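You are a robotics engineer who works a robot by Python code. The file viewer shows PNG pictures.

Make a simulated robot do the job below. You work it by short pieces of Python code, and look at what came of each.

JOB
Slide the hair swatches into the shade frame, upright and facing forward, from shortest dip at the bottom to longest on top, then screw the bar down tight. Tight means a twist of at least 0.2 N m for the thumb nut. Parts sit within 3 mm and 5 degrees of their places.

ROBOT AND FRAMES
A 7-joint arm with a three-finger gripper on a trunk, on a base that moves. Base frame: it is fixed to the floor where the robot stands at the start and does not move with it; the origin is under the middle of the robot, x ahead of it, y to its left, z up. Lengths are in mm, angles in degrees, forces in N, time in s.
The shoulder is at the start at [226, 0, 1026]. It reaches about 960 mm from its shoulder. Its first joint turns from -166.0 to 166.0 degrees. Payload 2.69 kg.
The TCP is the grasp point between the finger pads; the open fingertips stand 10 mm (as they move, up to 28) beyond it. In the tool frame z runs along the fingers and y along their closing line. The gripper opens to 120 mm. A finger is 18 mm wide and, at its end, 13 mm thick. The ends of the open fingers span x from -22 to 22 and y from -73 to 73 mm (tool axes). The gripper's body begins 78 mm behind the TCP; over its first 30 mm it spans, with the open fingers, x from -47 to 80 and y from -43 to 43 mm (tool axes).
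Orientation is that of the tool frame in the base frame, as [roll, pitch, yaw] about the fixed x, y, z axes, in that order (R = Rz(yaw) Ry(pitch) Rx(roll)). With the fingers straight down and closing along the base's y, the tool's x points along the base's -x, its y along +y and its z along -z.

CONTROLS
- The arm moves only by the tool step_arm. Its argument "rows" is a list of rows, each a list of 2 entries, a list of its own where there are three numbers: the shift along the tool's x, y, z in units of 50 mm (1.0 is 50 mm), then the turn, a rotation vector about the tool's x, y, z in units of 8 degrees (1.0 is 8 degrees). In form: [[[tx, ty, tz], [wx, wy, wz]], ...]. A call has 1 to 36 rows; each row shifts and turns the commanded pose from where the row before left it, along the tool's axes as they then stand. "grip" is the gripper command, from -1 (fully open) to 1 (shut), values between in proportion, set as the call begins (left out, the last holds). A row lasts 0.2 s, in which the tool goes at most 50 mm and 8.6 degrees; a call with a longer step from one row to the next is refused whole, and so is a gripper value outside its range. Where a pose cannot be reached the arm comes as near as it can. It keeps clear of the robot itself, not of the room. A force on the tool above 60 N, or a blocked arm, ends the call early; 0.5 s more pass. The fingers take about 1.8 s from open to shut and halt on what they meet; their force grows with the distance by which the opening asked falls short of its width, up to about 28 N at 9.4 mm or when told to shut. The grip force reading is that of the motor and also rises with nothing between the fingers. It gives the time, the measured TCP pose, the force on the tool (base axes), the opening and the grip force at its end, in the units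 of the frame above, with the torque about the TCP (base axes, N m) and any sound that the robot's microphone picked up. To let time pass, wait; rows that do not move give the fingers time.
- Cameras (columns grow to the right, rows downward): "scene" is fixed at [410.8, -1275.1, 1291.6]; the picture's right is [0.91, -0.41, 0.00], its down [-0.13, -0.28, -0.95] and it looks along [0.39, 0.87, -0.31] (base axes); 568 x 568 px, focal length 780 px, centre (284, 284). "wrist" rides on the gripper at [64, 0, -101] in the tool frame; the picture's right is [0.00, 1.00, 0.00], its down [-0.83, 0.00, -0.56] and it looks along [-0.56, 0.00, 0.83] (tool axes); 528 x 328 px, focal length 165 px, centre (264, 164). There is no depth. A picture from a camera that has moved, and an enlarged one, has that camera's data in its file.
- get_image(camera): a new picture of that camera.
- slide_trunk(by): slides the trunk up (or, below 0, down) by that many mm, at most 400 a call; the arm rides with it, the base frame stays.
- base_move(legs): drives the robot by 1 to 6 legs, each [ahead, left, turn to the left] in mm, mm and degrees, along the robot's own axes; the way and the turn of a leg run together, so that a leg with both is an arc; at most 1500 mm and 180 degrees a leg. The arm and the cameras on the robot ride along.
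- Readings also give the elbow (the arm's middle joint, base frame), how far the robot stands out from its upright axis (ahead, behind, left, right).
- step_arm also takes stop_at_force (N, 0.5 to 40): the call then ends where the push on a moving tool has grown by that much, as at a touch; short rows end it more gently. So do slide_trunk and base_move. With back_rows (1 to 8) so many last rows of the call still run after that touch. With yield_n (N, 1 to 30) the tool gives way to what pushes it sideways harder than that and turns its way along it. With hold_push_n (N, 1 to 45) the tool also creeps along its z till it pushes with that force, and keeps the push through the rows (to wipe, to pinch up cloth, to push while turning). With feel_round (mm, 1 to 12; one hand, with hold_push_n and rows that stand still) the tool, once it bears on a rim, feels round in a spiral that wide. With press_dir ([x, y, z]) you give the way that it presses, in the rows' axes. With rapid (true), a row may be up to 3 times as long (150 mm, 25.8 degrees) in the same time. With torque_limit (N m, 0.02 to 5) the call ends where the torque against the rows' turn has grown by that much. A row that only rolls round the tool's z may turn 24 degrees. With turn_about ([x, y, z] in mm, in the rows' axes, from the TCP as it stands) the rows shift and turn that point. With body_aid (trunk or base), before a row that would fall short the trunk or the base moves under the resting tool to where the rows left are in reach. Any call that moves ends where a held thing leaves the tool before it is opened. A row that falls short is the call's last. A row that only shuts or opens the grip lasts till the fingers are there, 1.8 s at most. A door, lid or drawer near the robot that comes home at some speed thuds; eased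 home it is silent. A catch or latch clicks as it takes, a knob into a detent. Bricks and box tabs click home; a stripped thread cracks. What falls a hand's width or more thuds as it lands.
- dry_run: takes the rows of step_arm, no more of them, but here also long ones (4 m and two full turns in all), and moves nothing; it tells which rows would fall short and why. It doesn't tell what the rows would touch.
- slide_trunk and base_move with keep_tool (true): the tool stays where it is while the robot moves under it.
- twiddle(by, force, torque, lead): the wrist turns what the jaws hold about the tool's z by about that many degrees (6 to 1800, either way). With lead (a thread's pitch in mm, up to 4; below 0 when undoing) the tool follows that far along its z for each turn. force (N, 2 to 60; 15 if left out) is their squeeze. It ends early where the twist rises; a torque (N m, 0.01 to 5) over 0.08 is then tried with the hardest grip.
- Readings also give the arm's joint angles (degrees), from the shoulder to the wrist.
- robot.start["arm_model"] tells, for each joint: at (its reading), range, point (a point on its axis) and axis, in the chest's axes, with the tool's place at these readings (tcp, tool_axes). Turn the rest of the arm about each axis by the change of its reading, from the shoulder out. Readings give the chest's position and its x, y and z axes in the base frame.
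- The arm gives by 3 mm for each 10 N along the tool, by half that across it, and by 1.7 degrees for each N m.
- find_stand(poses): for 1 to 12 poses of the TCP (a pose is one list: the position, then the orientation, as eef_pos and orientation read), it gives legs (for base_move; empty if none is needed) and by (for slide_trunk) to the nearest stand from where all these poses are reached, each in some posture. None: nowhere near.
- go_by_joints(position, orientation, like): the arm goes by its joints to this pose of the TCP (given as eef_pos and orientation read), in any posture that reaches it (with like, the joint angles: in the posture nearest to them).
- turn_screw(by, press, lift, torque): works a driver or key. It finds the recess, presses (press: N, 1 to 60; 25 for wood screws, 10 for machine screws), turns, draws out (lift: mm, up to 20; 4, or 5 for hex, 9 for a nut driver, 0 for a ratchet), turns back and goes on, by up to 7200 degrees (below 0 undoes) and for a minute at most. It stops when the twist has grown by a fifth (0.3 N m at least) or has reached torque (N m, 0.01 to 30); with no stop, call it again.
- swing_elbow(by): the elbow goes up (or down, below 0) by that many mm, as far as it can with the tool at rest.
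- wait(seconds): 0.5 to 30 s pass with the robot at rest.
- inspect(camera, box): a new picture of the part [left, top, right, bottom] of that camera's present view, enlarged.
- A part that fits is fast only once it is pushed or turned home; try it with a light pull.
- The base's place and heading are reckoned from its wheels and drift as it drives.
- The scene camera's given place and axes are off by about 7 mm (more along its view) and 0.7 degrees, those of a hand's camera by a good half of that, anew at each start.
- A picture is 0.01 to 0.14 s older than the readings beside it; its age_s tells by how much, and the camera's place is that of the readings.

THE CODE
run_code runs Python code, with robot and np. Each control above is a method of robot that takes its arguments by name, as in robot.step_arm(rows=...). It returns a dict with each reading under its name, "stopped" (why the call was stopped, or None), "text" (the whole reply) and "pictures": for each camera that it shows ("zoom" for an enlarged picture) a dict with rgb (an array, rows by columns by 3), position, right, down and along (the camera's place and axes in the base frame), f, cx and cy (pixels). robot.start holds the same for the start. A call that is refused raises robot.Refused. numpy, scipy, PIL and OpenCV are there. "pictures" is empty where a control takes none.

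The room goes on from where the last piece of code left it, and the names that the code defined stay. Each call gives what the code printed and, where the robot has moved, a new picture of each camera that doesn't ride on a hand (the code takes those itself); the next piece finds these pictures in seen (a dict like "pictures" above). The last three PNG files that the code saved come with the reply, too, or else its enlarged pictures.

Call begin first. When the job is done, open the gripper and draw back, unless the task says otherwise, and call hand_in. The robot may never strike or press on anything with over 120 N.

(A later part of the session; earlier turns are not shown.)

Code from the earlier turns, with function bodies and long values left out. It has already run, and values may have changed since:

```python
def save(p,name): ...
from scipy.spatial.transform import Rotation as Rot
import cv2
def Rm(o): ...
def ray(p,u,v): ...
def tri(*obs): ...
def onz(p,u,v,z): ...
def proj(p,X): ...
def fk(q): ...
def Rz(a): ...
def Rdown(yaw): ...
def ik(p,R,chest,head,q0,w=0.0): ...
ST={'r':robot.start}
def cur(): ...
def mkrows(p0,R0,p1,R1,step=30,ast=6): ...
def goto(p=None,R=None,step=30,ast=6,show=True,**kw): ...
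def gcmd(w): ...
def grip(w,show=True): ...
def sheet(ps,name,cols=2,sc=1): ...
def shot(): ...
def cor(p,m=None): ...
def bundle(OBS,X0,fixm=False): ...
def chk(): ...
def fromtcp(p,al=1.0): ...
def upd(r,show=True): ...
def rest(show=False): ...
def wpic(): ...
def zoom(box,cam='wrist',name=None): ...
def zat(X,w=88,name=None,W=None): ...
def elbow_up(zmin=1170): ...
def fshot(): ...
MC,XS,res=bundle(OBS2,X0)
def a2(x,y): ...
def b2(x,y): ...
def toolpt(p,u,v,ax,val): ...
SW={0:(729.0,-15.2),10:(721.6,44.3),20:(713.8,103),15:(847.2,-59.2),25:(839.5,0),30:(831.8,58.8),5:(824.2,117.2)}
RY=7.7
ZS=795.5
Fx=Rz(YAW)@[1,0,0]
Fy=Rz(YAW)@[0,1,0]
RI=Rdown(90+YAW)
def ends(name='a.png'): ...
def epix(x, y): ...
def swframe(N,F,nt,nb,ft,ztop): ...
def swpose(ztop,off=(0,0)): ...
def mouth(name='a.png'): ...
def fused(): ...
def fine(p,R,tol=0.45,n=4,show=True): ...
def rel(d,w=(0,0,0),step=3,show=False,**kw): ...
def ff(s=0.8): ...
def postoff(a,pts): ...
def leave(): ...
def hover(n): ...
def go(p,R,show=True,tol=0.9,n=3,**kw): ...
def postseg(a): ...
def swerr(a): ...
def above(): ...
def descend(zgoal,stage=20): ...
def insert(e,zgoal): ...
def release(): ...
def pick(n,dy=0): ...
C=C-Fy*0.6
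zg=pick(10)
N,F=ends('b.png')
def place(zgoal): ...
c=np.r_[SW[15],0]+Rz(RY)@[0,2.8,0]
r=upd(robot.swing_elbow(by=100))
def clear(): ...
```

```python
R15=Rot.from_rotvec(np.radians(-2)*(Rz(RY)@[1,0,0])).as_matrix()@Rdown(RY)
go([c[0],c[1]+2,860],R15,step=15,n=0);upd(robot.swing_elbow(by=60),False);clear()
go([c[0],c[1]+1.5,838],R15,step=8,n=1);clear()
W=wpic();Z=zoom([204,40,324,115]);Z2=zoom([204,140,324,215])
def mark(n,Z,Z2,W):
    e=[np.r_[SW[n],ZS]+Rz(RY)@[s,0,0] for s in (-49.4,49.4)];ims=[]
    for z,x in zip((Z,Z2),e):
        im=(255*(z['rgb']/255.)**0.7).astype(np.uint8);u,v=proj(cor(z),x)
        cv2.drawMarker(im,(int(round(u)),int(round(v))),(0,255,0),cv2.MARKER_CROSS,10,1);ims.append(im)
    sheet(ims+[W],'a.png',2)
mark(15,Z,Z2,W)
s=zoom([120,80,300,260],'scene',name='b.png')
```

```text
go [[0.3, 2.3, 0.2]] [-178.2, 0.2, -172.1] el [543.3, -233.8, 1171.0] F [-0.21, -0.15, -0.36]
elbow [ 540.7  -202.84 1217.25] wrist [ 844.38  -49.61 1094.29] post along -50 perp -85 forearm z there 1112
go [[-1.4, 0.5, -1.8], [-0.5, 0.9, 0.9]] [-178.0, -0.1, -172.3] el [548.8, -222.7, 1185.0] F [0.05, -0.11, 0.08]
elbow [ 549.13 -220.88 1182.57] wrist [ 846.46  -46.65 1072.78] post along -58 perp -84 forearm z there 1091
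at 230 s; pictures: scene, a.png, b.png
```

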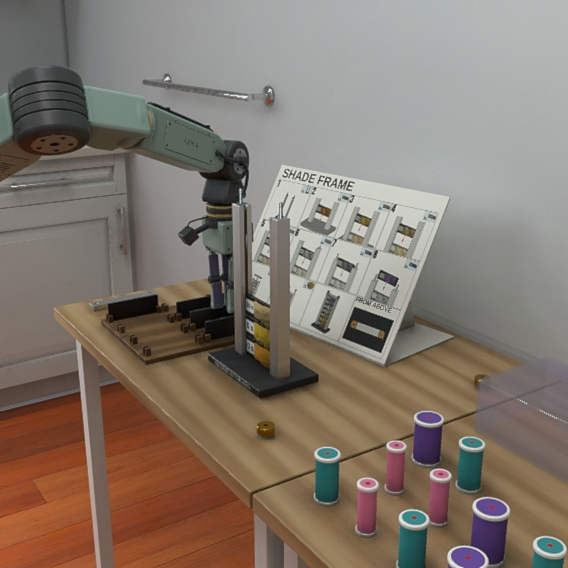

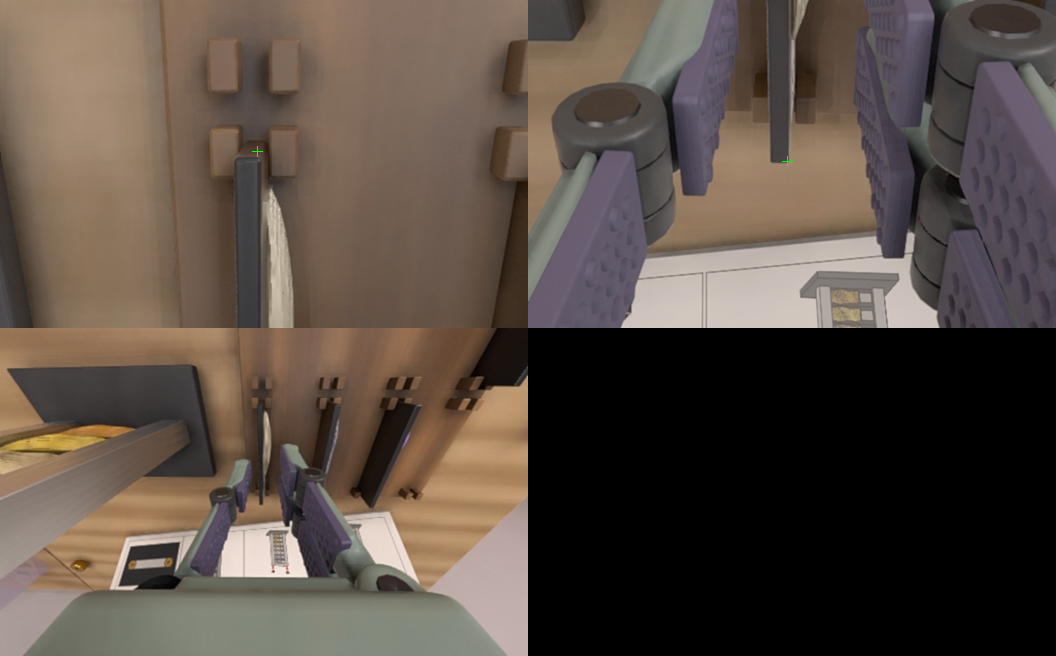

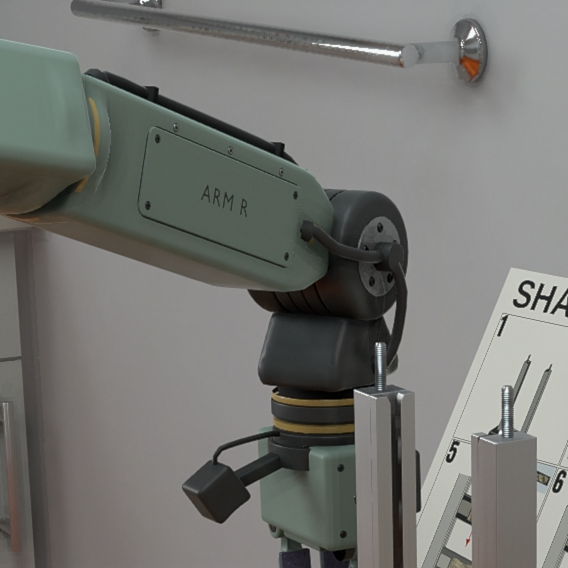

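```python
upd(robot.swing_elbow(by=40),False)
go([c[0]+0.8,c[1]-0.3,803.5],R15,step=8,n=0,stop_at_force=5);clear()
grip(0);rest(True)
zg=cur()[0][2]-ZS
r=rel([0,1,25],step=4,show=True)
r=rel([0,5,45],step=10,show=True)
goto([800,0,1000],Rdown(RY),show=False);elbow_up(1175)
goto([750,-60,1095],Rdown(50),show=False);elbow_up(1175)
go(C*[1,1,0]-Fx*50+[0,0,1088],RI,n=0);print('w',ST['r']['grip_width'],'zg',zg)
N,F=ends('b.png')
```

```text
go [[1.2, -1.5, -1.3]] [-178.0, -0.1, -172.3] el [557.9, -225.2, 1167.6] F [0.11, 0.15, 0.3]
elbow [ 557.94 -222.93 1167.49] wrist [ 846.6   -45.99 1040.28] post along -60 perp -83 forearm z there 1063
t 234.4 p [846.5, -55.5, 804.8] o [-178.1, -0.1, -172.5] F [1.3, -0.2, -0.2] M [-0.05, -0.04, -0.09] w 11.2 ff 27.1 el [556.1, -221.0, 1167.3] stop None
    ['mean force: [0.49, -0.67, 0.02]']
t 234.9 p [846.5, -55.5, 804.8] o [-178.1, -0.1, -172.5] F [-0.2, -1.3, 0.6] M [-0.02, 0.0, -0.14] w 11.2 ff 27.9 el [556.1, -221.0, 1167.3] stop None
    ['mean force: [0.1, -0.98, 0.21]']
t 236.7 p [844.5, -52.9, 830.3] o [-178.0, -0.1, -172.3] F [0.3, 0.4, -1.0] M [0.02, 0.01, -0.01] w 11.2 ff 27.6 el [548.1, -245.8, 1124.6] stop None
t 238.0 p [845.9, -50.0, 874.3] o [-178.1, 0.0, -172.3] F [0.2, -0.8, 0.2] M [-0.01, -0.01, 0.0] w 11.2 ff 28.1 el [545.5, -245.1, 1135.1] stop None
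go [[1.9, 0.3, 0.2]] [-179.8, -0.1, -81.4] el [474.3, -264.9, 1167.4] F [-0.11, 0.09, 0.06]
w 11.2 zg 9.299999999999955
at 244 s; pictures: scene, b.png
```

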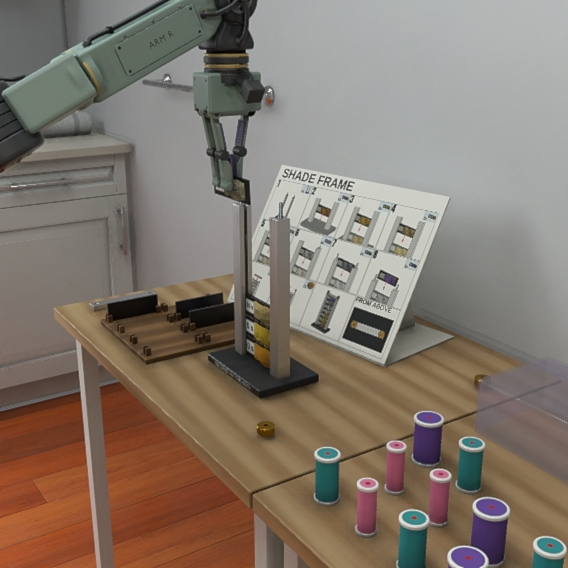

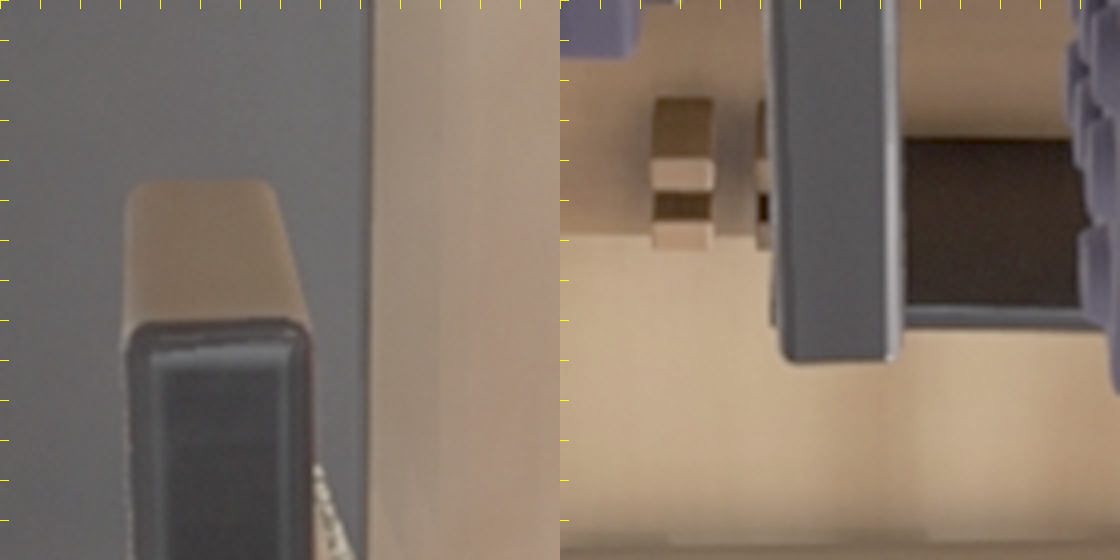

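```python
SO,SR=swframe(N,F,(219,319),(201,180),(841,362),zg)
place(961)
```

```text
near [49.76 -2.27  9.3 ] far [-49.57  -0.81   9.3 ] bottom [49.66 -3.75 45.3 ] len 99.33782493048449
rot [ 2.35 -0.02 -0.85]
go [[-0.8, 1.9, 2.4], [-0.5, -0.7, -0.3]] [178.0, 0.0, -82.4] el [524.0, -241.3, 1175.3] F [-0.14, -0.38, 0.27]
swatch off [ 0.51 -0.18] gap 14.2 rot [ 0.03 -0.32  0.1 ] post [ 0.72 -0.31] [14.5 21.8 89.9]
swatch off [-0.93  0.09] gap 3.2 rot [0.31 0.16 0.12] post [ 0.61 -0.11] [21.9 14.6  0. ]
p [845.0, -207.4, 1057.9] o [177.5, 0.4, -82.5] Fframe [-0.11 -2.49  1.98] M [-0.05, 0.01, 0.03]
  force stop
p [846.1, -206.5, 1037.8] o [177.4, 0.3, -82.6] Fframe [-3.26 -0.07 -0.26] M [0.03, 0.12, 0.0]
  force stop
p [845.9, -207.1, 1019.3] o [178.1, 0.0, -82.5] Fframe [ 1.61 -1.05  0.27] M [-0.04, -0.12, -0.01]
  force stop
p [844.6, -206.5, 1014.0] o [177.9, 0.2, -82.5] Fframe [ 1.4  -0.08  0.2 ] M [0.02, -0.09, -0.03]
p [844.9, -208.4, 993.8] o [177.9, 0.2, -82.5] Fframe [0.92 2.46 0.61] M [0.01, -0.05, -0.03]
p [846.2, -206.4, 973.0] o [177.8, 0.2, -82.5] Fframe [-0.16  0.03  0.06] M [-0.04, 0.01, 0.0]
  force stop
p [845.8, -207.1, 967.0] o [177.8, 0.1, -82.5] Fframe [-1.39 -2.18 -1.51] M [-0.13, 0.0, -0.02]
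p [845.8, -207.3, 960.3] o [177.8, 0.2, -82.4] Fframe [-0.48 -0.08  0.11] M [-0.02, -0.04, 0.01]
t 272.8 p [845.8, -207.3, 960.3] o [177.8, 0.2, -82.4] F [-0.1, 0.3, -0.5] M [-0.04, 0.02, 0.0] w 23.9 ff 0.0 el [505.7, -268.8, 1124.4] stop None
    ['mean force: [-0.11, 0.05, 0.55]']
at 273 s; pictures: scene, a.png, b.png
```

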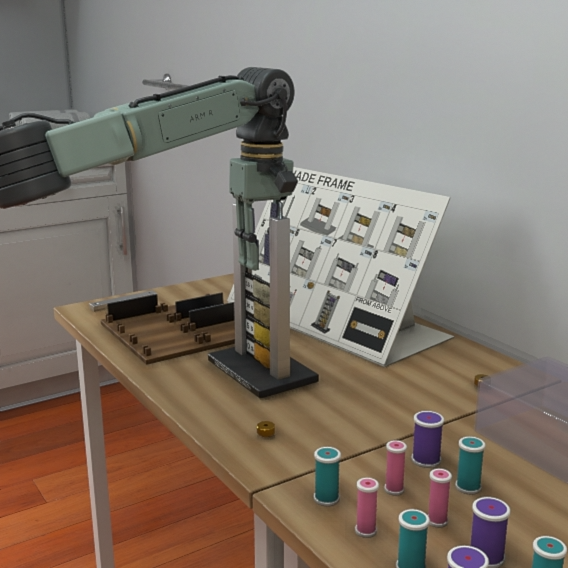

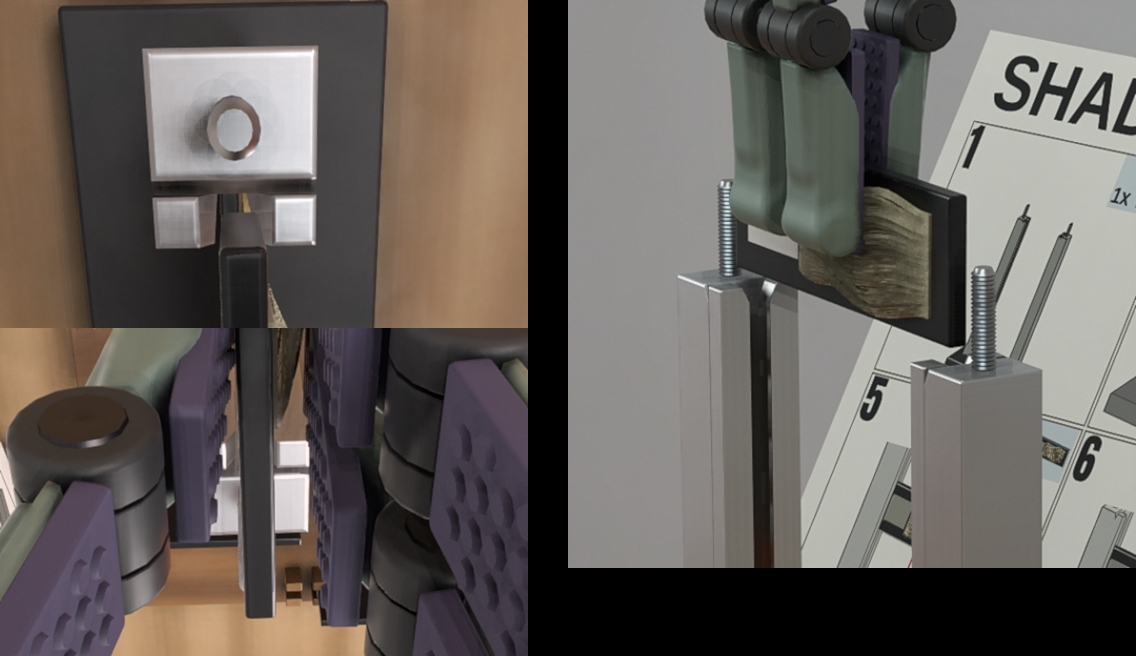

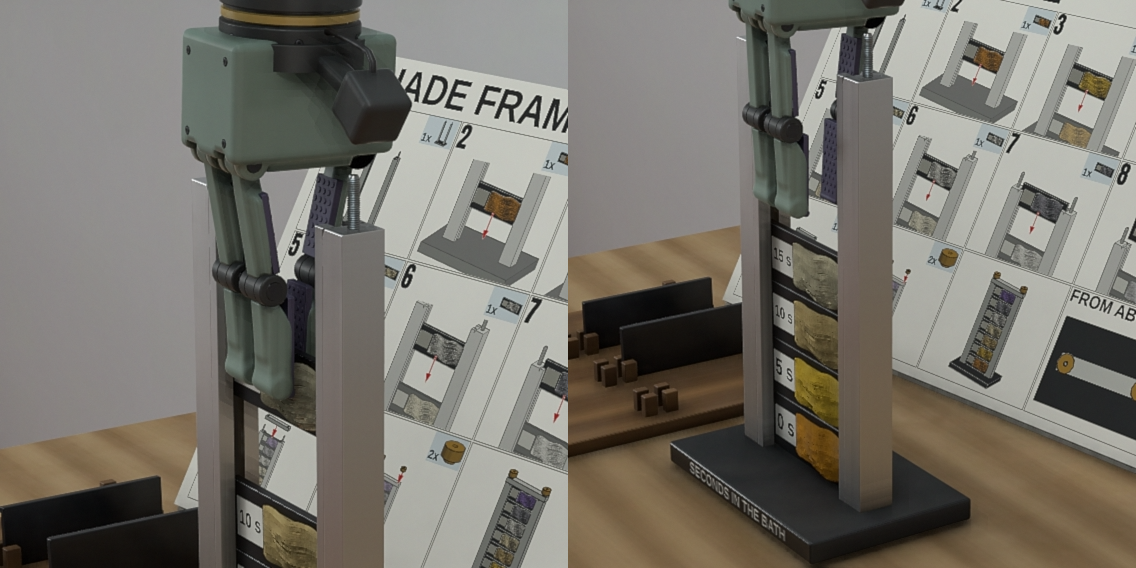

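```python
leave()
Z,Z2=hover(20)
zg=pick(20,0.4)
N,F=ends('b.png')
```

```text
go [[-3.1, -3.4, -1.5], [-0.9, 2.6, -0.2], [-0.9, 2.5, -0.2], [0.2, 2.2, -1.3]] [-179.6, -0.1, -172.1] el [580.2, -224.4, 1122.7] F [-0.19, 0.1, -0.03]
expected 265.69933299845536 157.5423162309936
expected 263.49472328361395 158.74107114688704
go [[1.7, -2.7, 1.7], [2.1, 0.7, -0.6]] [179.7, -0.4, -172.6] el [588.6, -226.8, 1108.0] F [-0.17, 0.22, 0.46]
t 290.1 p [711.3, 105.7, 804.1] o [179.7, -0.3, -172.6] F [-0.4, 0.6, -0.6] M [0.01, 0.0, -0.01] w 11.1 ff 27.3 el [588.6, -226.8, 1108.0] stop None
    ['mean force: [-0.13, 0.63, 0.05]']
t 290.6 p [711.3, 105.7, 804.1] o [179.6, -0.4, -172.7] F [-0.4, 0.7, 0.7] M [0.03, -0.02, -0.02] w 11.1 ff 27.1 el [588.6, -226.8, 1108.0] stop None
    ['mean force: [-0.11, 0.75, 0.1]']
t 292.3 p [714.1, 105.1, 828.8] o [179.8, -0.4, -172.6] F [-0.1, -0.2, -0.6] M [-0.01, -0.02, -0.02] w 11.1 ff 28.0 el [579.6, -226.1, 1119.0] stop None
go [[0.5, -2.5, -1.1]] [-179.7, 0.0, -81.5] el [476.1, -261.7, 1164.5] F [0.16, 0.34, 0.01]
w 11.1 zg 8.600000000000023
at 299 s; pictures: scene, a.png, b.png
```

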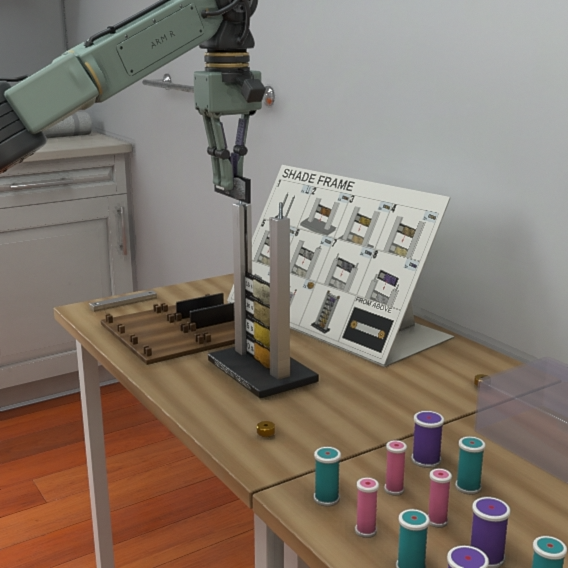

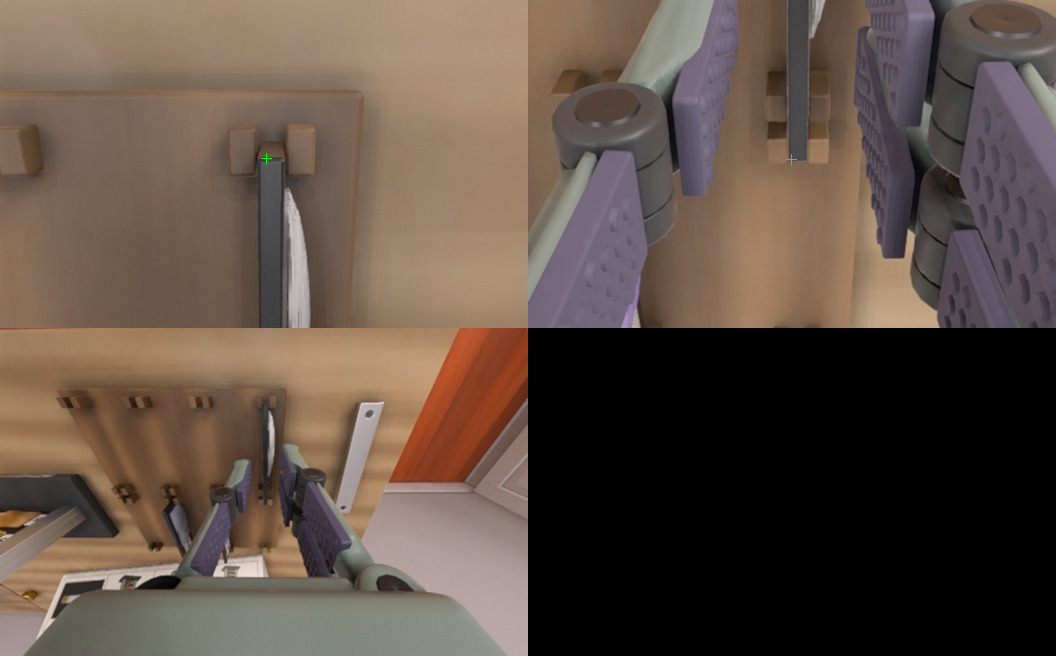

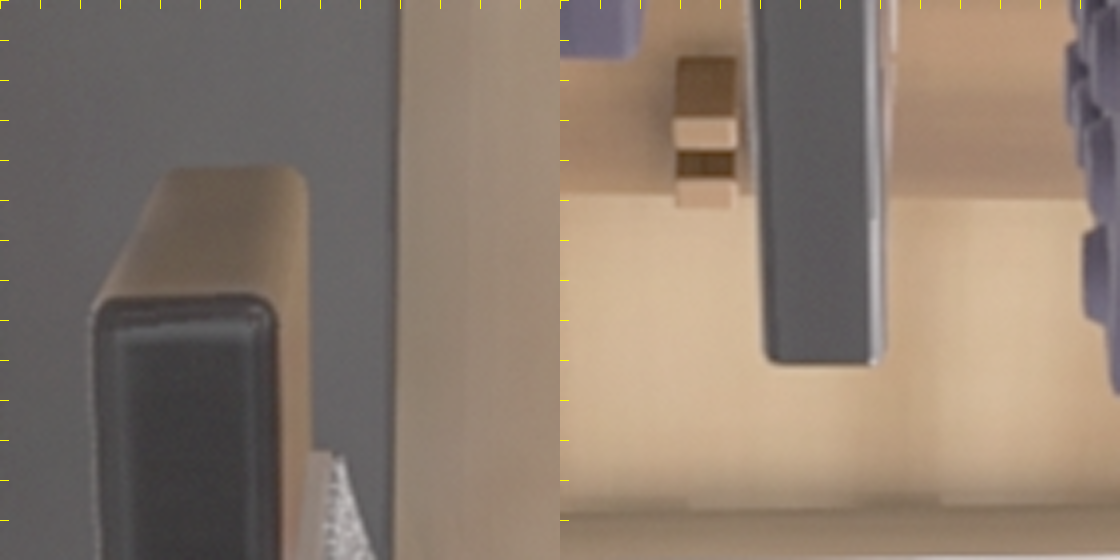

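```python
SO,SR=swframe(N,F,(185,294),(237,166),(822,365),zg)
place(961)
```

```text
near [49.82 -3.72  8.6 ] far [-49.    -2.21   8.6 ] bottom [49.47 -3.17 44.6 ] len 98.82615098685216
rot [-0.89  0.01 -0.88]
go [[-1.8, 0.1, -0.1], [-1.3, -0.7, 0.6]] [-179.0, -0.1, -82.5] el [516.8, -247.1, 1166.5] F [0.15, -0.36, -0.32]
swatch off [ 0.02 -2.24] gap 11.8 rot [-0.19 -0.15  0.07] post [ 0.22 -0.53] [14.4 21.9 89.7]
swatch off [0.09 0.04] gap 4.4 rot [0.34 0.11 0.03] post [ 0.77 -0.03] [14.5 21.9 89.8]
p [844.1, -208.7, 1055.9] o [-179.2, 0.4, -82.6] Fframe [ 0.01  0.27 -0.64] M [0.01, 0.05, 0.04]
p [844.0, -206.3, 1036.3] o [-179.2, 0.4, -82.6] Fframe [ 0.24 -0.44  0.11] M [0.01, 0.01, 0.03]
p [843.7, -207.2, 1017.7] o [-179.1, 0.2, -82.5] Fframe [-0.11 -2.63  0.59] M [-0.07, -0.04, 0.05]
  force stop
p [844.7, -207.0, 998.4] o [-179.2, 0.5, -82.5] Fframe [-0.73  0.22 -0.37] M [0.02, 0.03, 0.0]
p [844.5, -208.1, 976.5] o [-179.1, 0.5, -82.5] Fframe [-0.39 -0.01  0.15] M [0.02, 0.0, -0.01]
p [844.4, -207.8, 962.6] o [-179.2, 0.5, -82.5] Fframe [-0.49 -0.03 -0.46] M [0.01, 0.03, 0.0]
t 322.0 p [845.4, -208.1, 962.4] o [-179.2, 0.5, -82.5] F [-0.6, -0.2, -0.1] M [-0.01, 0.0, 0.02] w 24.0 ff 0.0 el [497.2, -275.3, 1114.4] stop None
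    ['mean force: [0.07, -0.02, -0.34]']
at 323 s; pictures: scene, a.png, b.png
```

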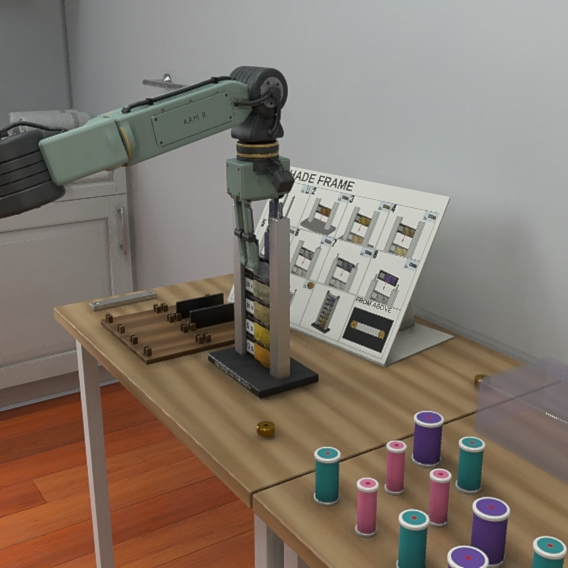

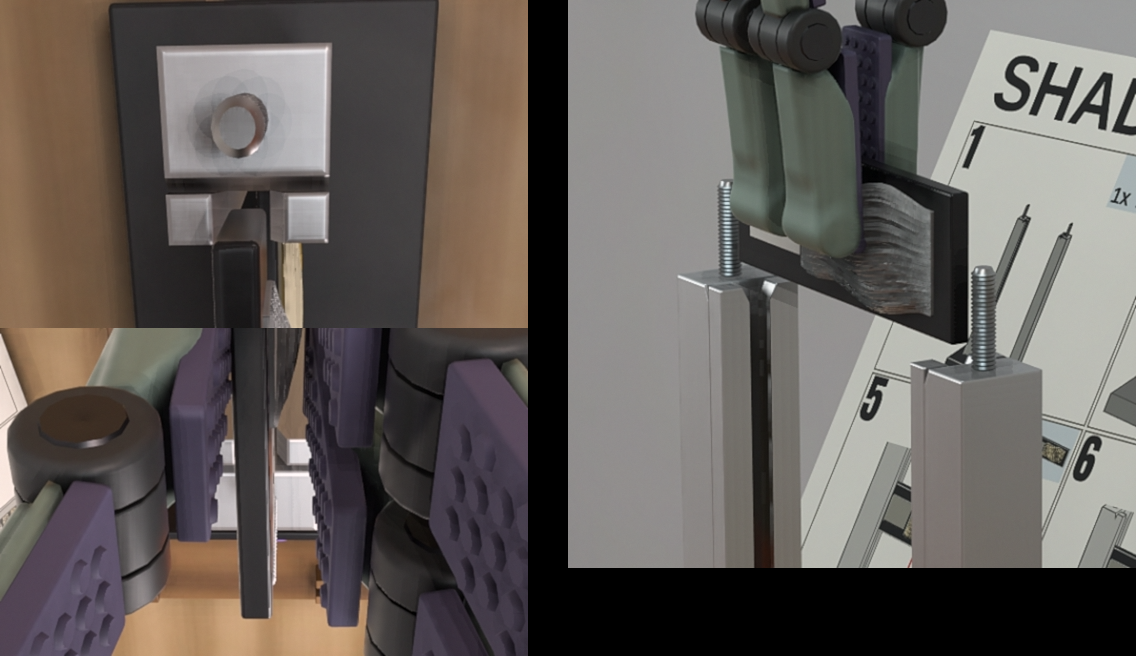

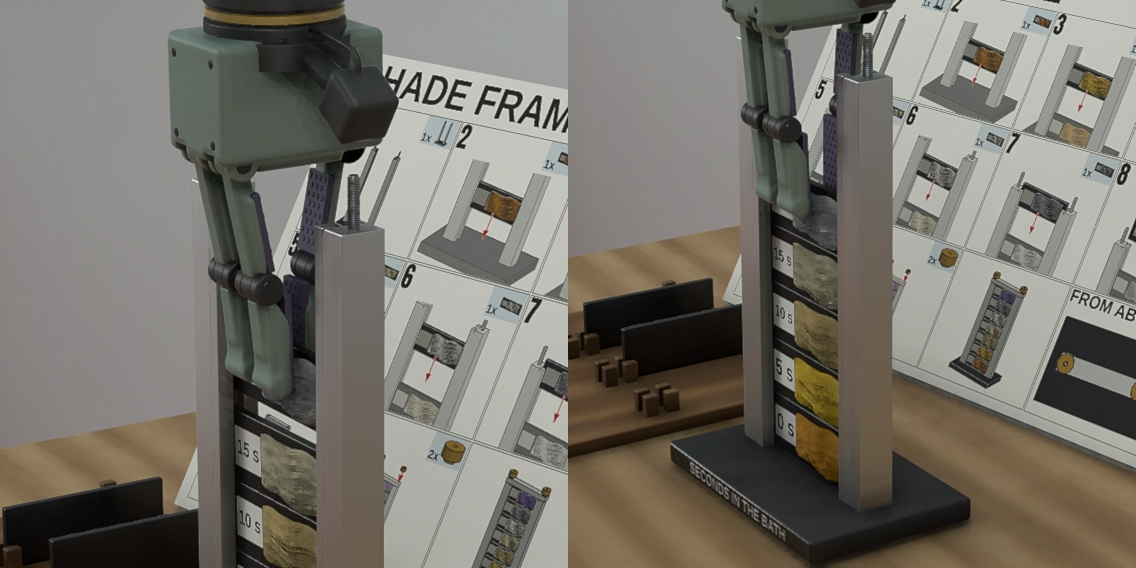

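```python
leave()
Z,Z2=hover(25);clear()
zg=pick(25,0)
N,F=ends('b.png')
```

```text
go [[0.5, -0.2, 0.5]] [180.0, -0.1, -172.2] el [570.3, -231.9, 1125.8] F [-0.28, -0.16, 0.08]
expected 253.4993036435615 160.3476959017077
expected 255.88113650842894 164.8367532055075
elbow [ 570.74 -232.51 1127.68] wrist [ 838.66    4.01 1072.07] post along -101 perp -114 forearm z there 1088
go [[-0.6, 0.4, 0.8]] [180.0, -0.1, -172.2] el [574.8, -233.6, 1108.5] F [-0.07, -0.32, -0.06]
t 335.3 p [839.7, 2.5, 802.6] o [180.0, -0.1, -172.7] F [-0.7, 0.4, 0.3] M [0.01, -0.03, -0.01] w 11.3 ff 27.8 el [574.8, -233.6, 1108.5] stop None
    ['mean force: [0.07, 0.12, -0.1]']
t 335.8 p [839.7, 2.5, 802.6] o [180.0, -0.1, -172.7] F [-0.2, 0.3, 0.1] M [0.02, -0.02, 0.01] w 11.3 ff 27.6 el [574.8, -233.6, 1108.5] stop None
    ['mean force: [0.15, 0.45, 0.12]']
t 337.5 p [840.0, 1.5, 827.3] o [180.0, 0.0, -172.7] F [-0.4, -0.5, 0.3] M [-0.01, -0.01, 0.02] w 11.3 ff 27.6 el [570.7, -235.3, 1120.1] stop None
go [[-0.1, 0.5, -1.7]] [-179.8, 0.0, -81.7] el [473.0, -264.4, 1177.0] F [-0.26, -0.16, -0.37]
w 11.3 zg 7.100000000000023
at 345 s; pictures: scene, a.png, b.png
```

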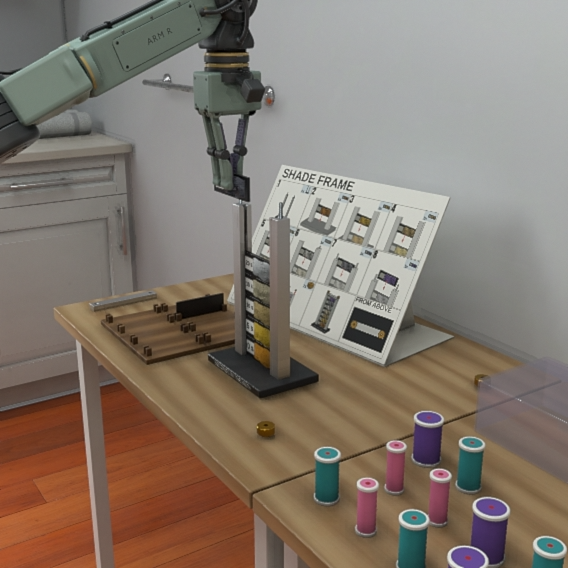

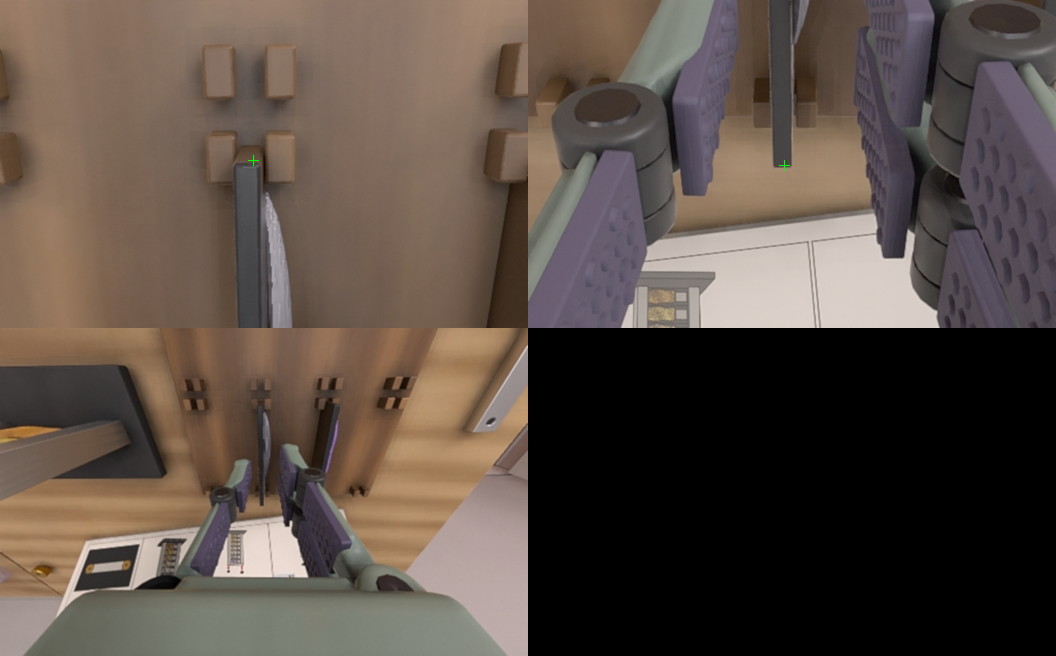

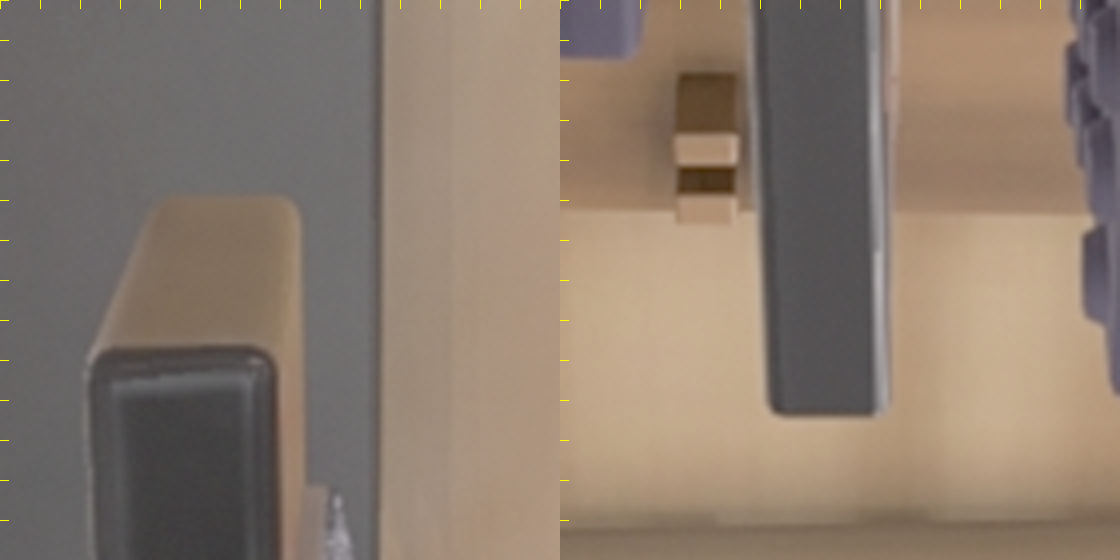

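```python
SO,SR=swframe(N,F,(183,345),(229,197),(827,415),zg)
place(992)
```

```text
near [48.88 -3.64  7.1 ] far [-50.1   -1.93   7.1 ] bottom [48.78 -3.34 43.1 ] len 98.99922969856121
rot [-0.48  0.   -0.99]
go [[-0.3, 0.7, 2.7], [-0.8, -0.3, -1.1]] [-179.5, -0.1, -82.4] el [511.7, -248.1, 1174.8] F [0.34, -0.11, -0.77]
swatch off [1.22 0.21] gap 11.3 rot [-0.18 -0.03  0.21] post [-0.39 -0.23] [14.4 21.9 89.9]
swatch off [ 0.84 -0.63] gap 3.6 rot [-0.12  0.02 -0.25] post [0.31 0.99] [21.8 14.4  0. ]
p [844.8, -207.3, 1055.2] o [-179.6, -0.1, -83.0] Fframe [ 0.12 -0.2  -0.09] M [-0.04, 0.01, 0.01]
p [843.3, -207.4, 1036.5] o [-179.6, -0.1, -83.0] Fframe [-0.16  0.04 -0.32] M [0.03, -0.01, 0.04]
  force stop
p [843.8, -206.1, 1029.9] o [-179.5, -0.2, -83.0] Fframe [ 0.44 -1.8   0.08] M [-0.04, -0.02, 0.02]
p [844.1, -207.0, 1011.2] o [-179.6, -0.1, -83.0] Fframe [ 0.19 -0.02 -0.3 ] M [0.0, 0.0, 0.01]
p [844.3, -207.9, 990.0] o [-179.6, -0.1, -83.0] Fframe [ 0.25  0.12 -0.32] M [-0.03, -0.02, 0.01]
t 364.1 p [844.3, -207.8, 990.0] o [-179.6, -0.1, -83.0] F [-0.8, -0.3, 0.2] M [0.02, 0.0, 0.01] w 23.9 ff 0.0 el [500.7, -270.1, 1124.7] stop None
    ['mean force: [-0.03, 0.2, -0.02]']
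at 365 s; pictures: scene, a.png, b.png
```

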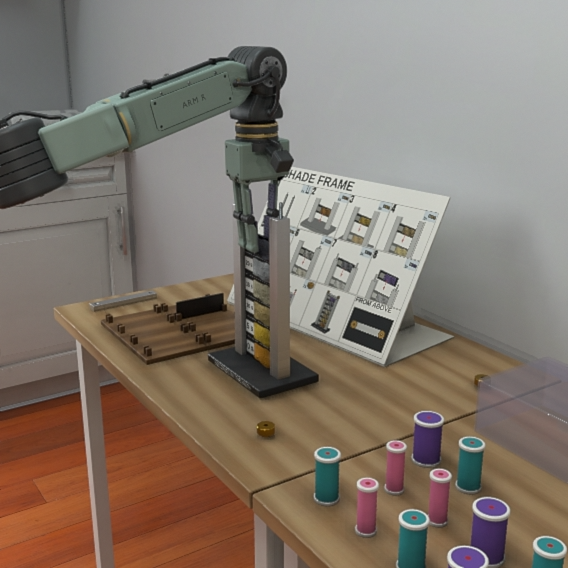

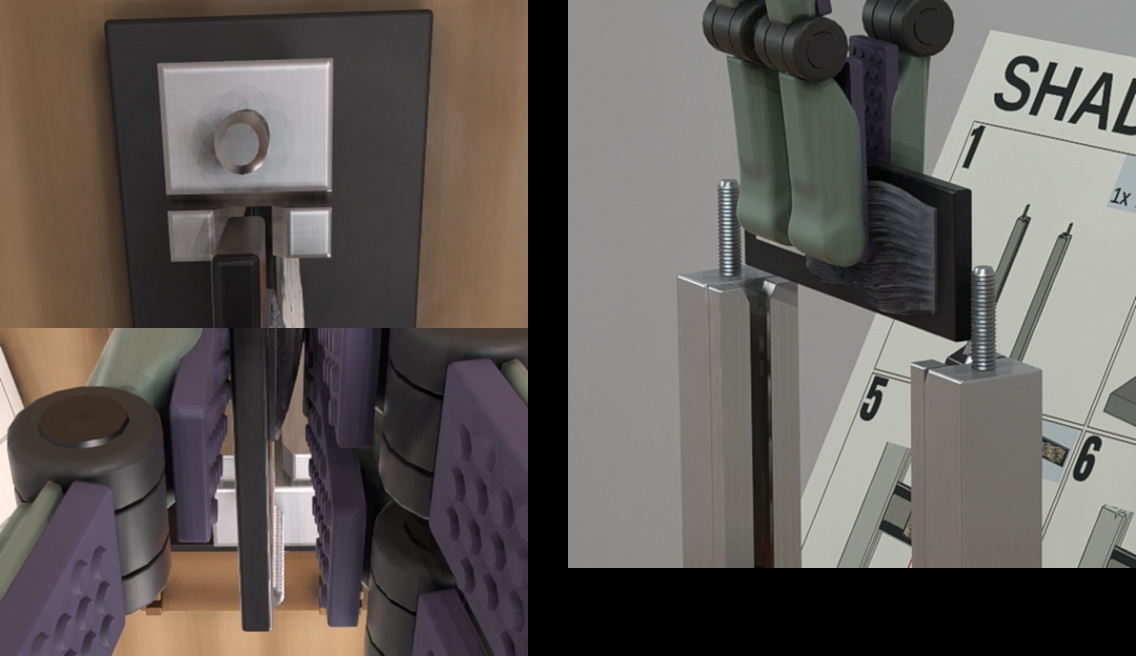

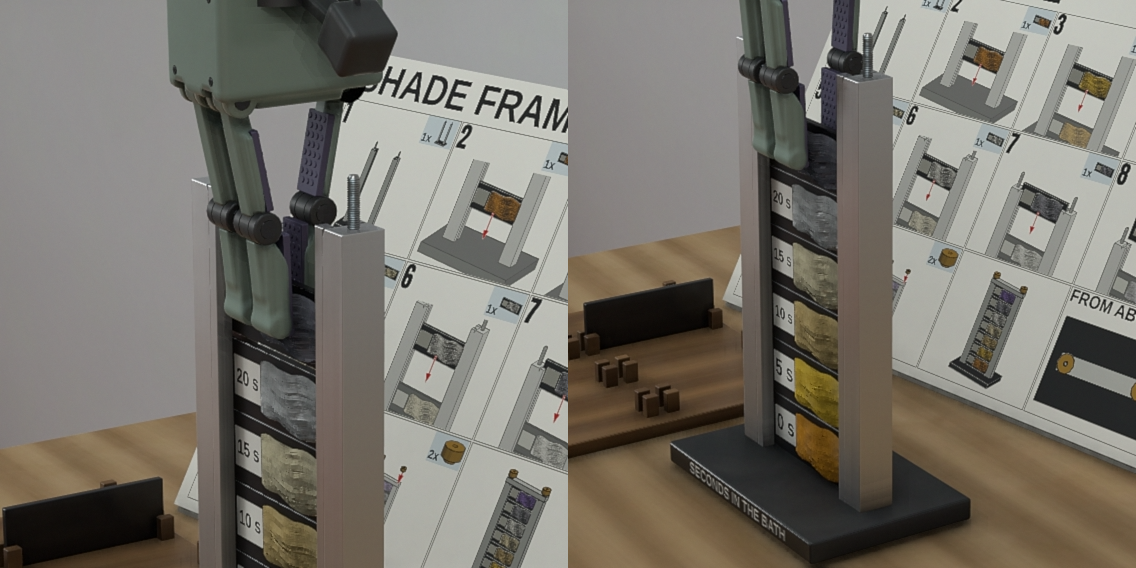

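```python
leave()
Z,Z2=hover(30)
zg=pick(30,0)
N,F=ends('b.png')
```

```text
go [[-0.2, -0.8, -0.8], [0.8, -0.2, -0.4], [0.7, -0.0, -0.3], [-0.7, -0.8, 1.3]] [-179.7, -0.1, -172.3] el [601.4, -209.7, 1128.6] F [-0.46, 0.28, 0.11]
expected 250.92044797901963 148.19636899771206
expected 254.6249947407407 159.03244442634573
go [[-0.3, 1.0, 0.0]] [179.7, 0.1, -172.2] el [605.7, -213.4, 1108.6] F [-0.11, -0.13, 0.27]
t 380.8 p [831.8, 60.6, 803.5] o [179.8, 0.1, -172.2] F [-0.2, -0.1, -0.8] M [0.04, -0.01, 0.0] w 11.2 ff 27.8 el [605.7, -213.4, 1108.6] stop None
    ['mean force: [-0.22, -0.46, 0.1]']
t 381.3 p [831.8, 60.6, 803.5] o [179.8, 0.1, -172.2] F [-1.1, 0.6, 0.3] M [0.03, -0.02, -0.01] w 11.2 ff 28.2 el [605.7, -213.4, 1108.6] stop None
    ['mean force: [-0.01, -0.16, -0.1]']
t 383.2 p [831.5, 61.8, 830.0] o [179.8, 0.1, -172.2] F [0.1, 0.0, 0.4] M [0.02, -0.04, -0.04] w 11.2 ff 27.9 el [598.7, -210.1, 1120.8] stop None
go [[-2.5, -2.1, -1.8]] [-179.8, 0.3, -81.5] el [476.6, -260.3, 1173.0] F [0.11, 0.08, -0.15]
w 11.2 zg 8.0
at 391 s; pictures: scene, a.png, b.png
```

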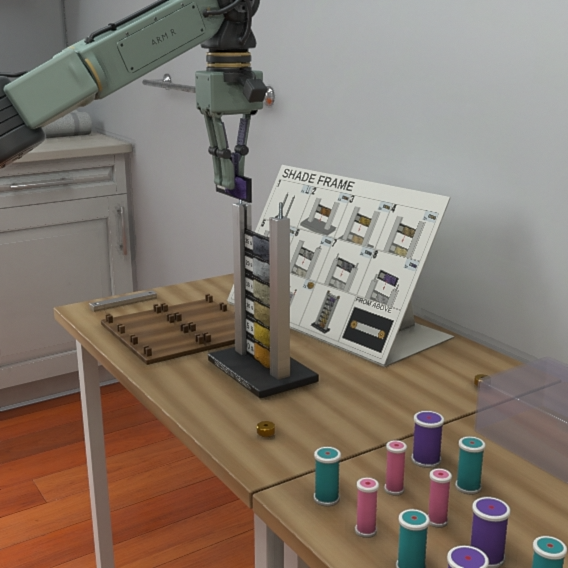

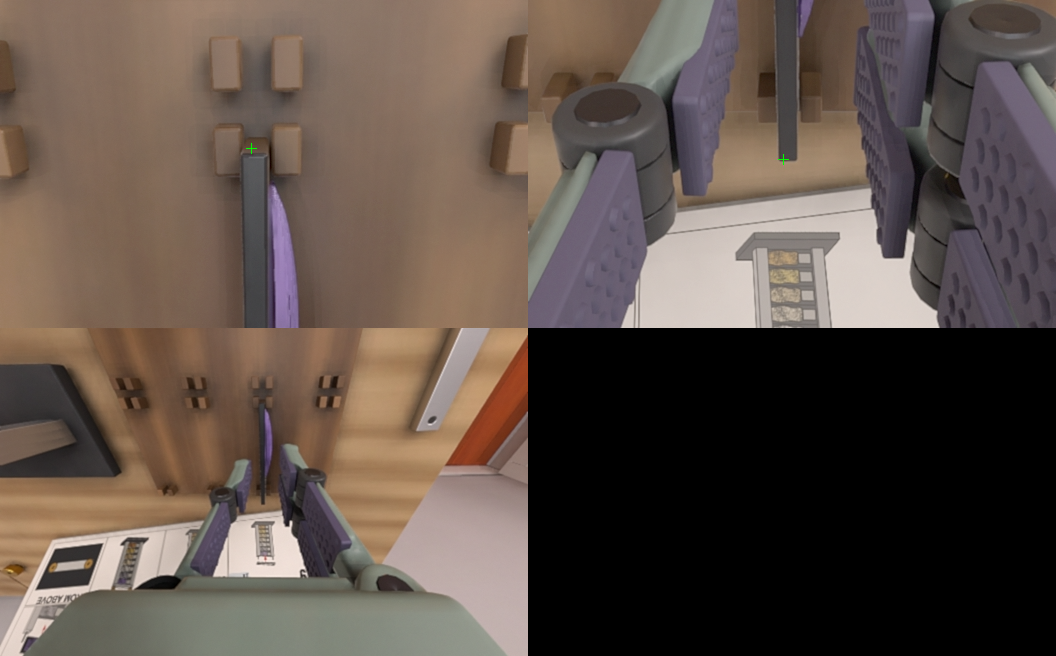

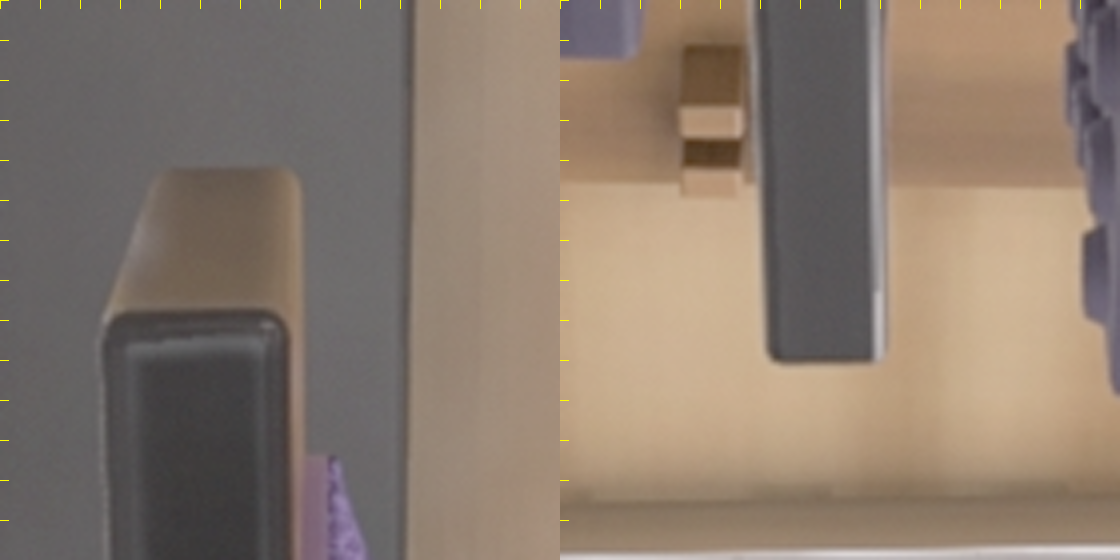

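```python
SO,SR=swframe(N,F,(196,310),(229,168),(826,362),zg)
place(1029)
```

```text
near [49.59 -3.5   8.  ] far [-48.73  -2.03   8.  ] bottom [49.6  -3.48 44.  ] len 98.33337287063053
rot [-0.03  0.   -0.85]
go [[-0.5, -1.0, -1.0], [0.0, 0.4, -1.3]] [179.8, 0.1, -82.4] el [517.1, -247.4, 1172.4] F [-0.06, 0.01, -0.32]
swatch off [-0.12 -3.35] gap 11.6 rot [-0.04  0.27  0.16] post [-0.34  0.53] [14.4 21.9 90. ]
swatch off [-0.43 -0.04] gap 4.0 rot [ 0.08 -0.43  0.17] post [-0.22  0.29] [21.8 14.4  0. ]
p [845.6, -206.5, 1057.7] o [-179.5, 0.1, -82.4] Fframe [-0.12 -1.48  1.03] M [0.01, -0.03, -0.02]
  force stop
p [845.8, -207.6, 1042.8] o [-179.8, 0.1, -82.5] Fframe [-0.46  0.09 -0.57] M [0.02, 0.04, -0.01]
p [845.1, -207.5, 1029.0] o [-179.7, 0.1, -82.5] Fframe [ 0.15 -0.11 -0.17] M [0.0, -0.01, -0.02]
t 405.2 p [845.1, -207.5, 1028.9] o [-179.7, 0.1, -82.5] F [-0.2, -0.3, -1.0] M [0.06, -0.02, -0.03] w 23.5 ff 0.0 el [510.5, -262.4, 1140.7] stop None
    ['mean force: [0.0, 0.15, 0.06]']
at 406 s; pictures: scene, a.png, b.png
```

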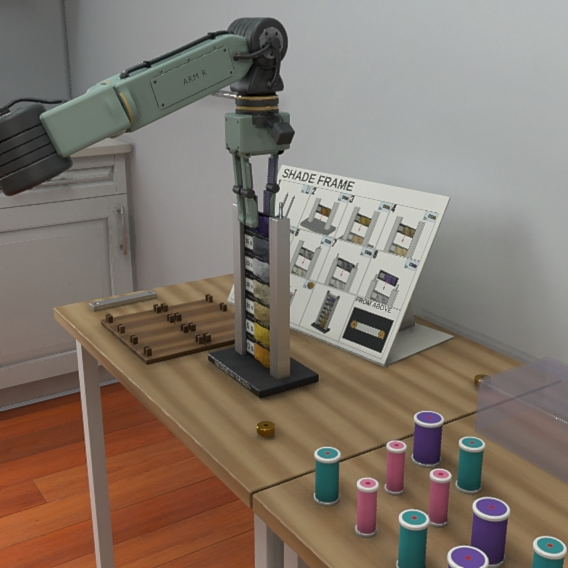

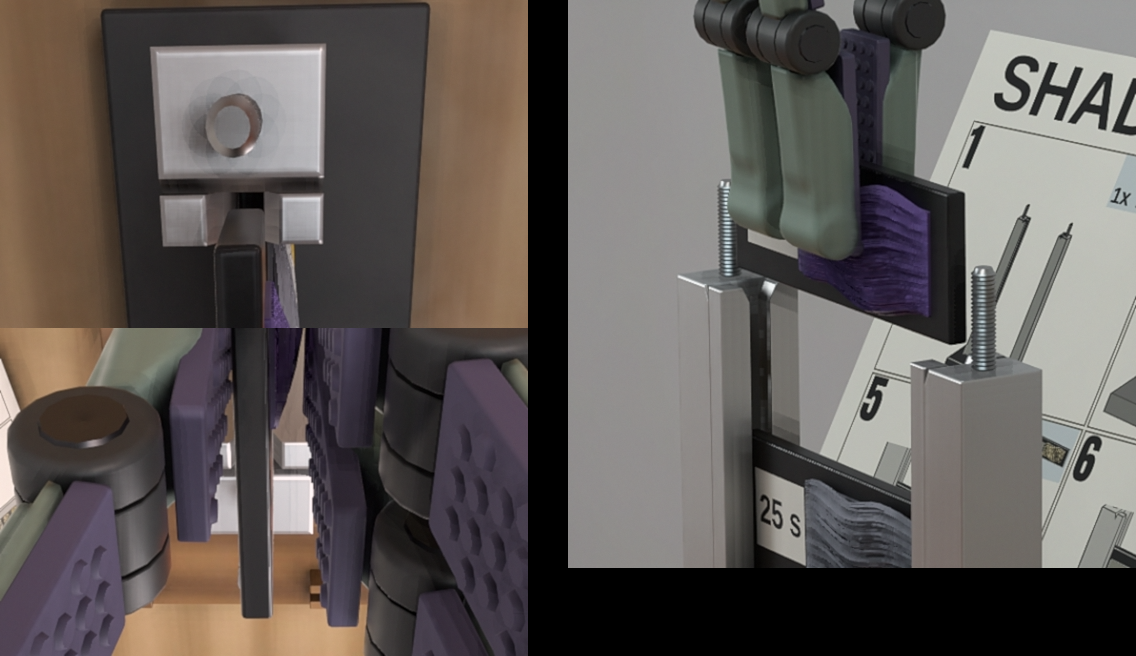

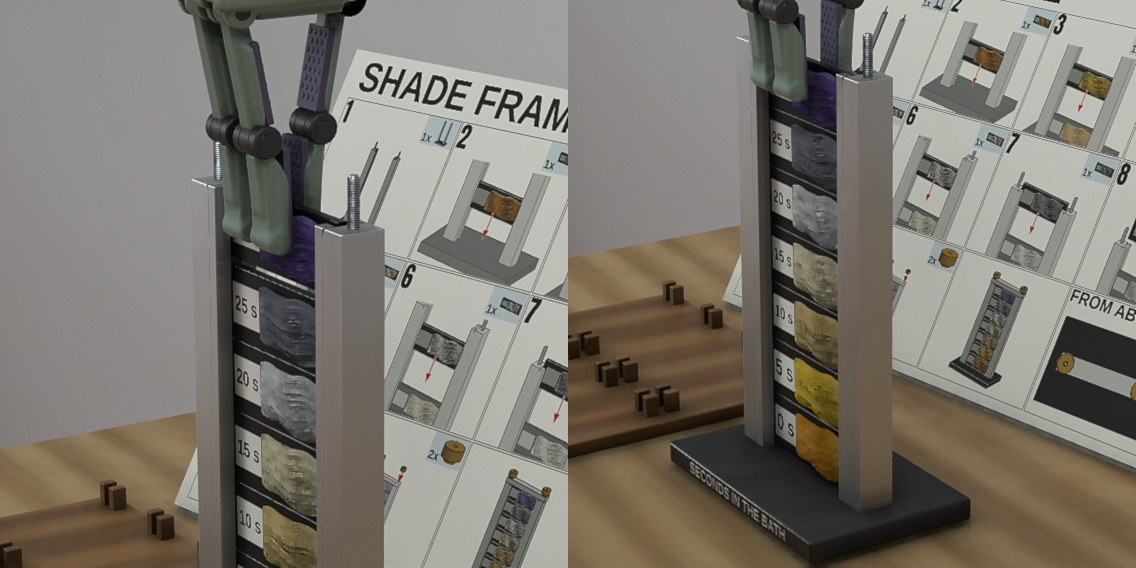

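```python
leave()
sF=zoom([215,170,305,260],'scene')
goto([780,-40,1090],Rdown(50),show=False,grip=gcmd(40))
BY=10.5;BC=(XS['h1']+XS['h2'])/2
goto([730,150,980],Rdown(BY),show=False);elbow_up(1175)
go([BC[0],BC[1],815],Rdown(BY),n=1)
W=wpic();a=zat(XS['h1'],W=W);b=zat(XS['h2'],W=W)
print(proj(cor(a),XS['h1']),proj(cor(b),XS['h2']))
sheet([a,b,W],'a.png',2)
s=zoom([70,240,180,350],'scene');sheet([sF,s],'b.png',2)
```

```text
go [[-1.5, -0.2, -0.9], [-1.4, -0.4, 1.4]] [179.7, 0.0, -169.8] el [665.8, -143.5, 1098.3] F [-0.4, -0.01, 0.16]
[266.53 162.96] [262.25 163.2 ]
at 416 s; pictures: scene, a.png, b.png
```

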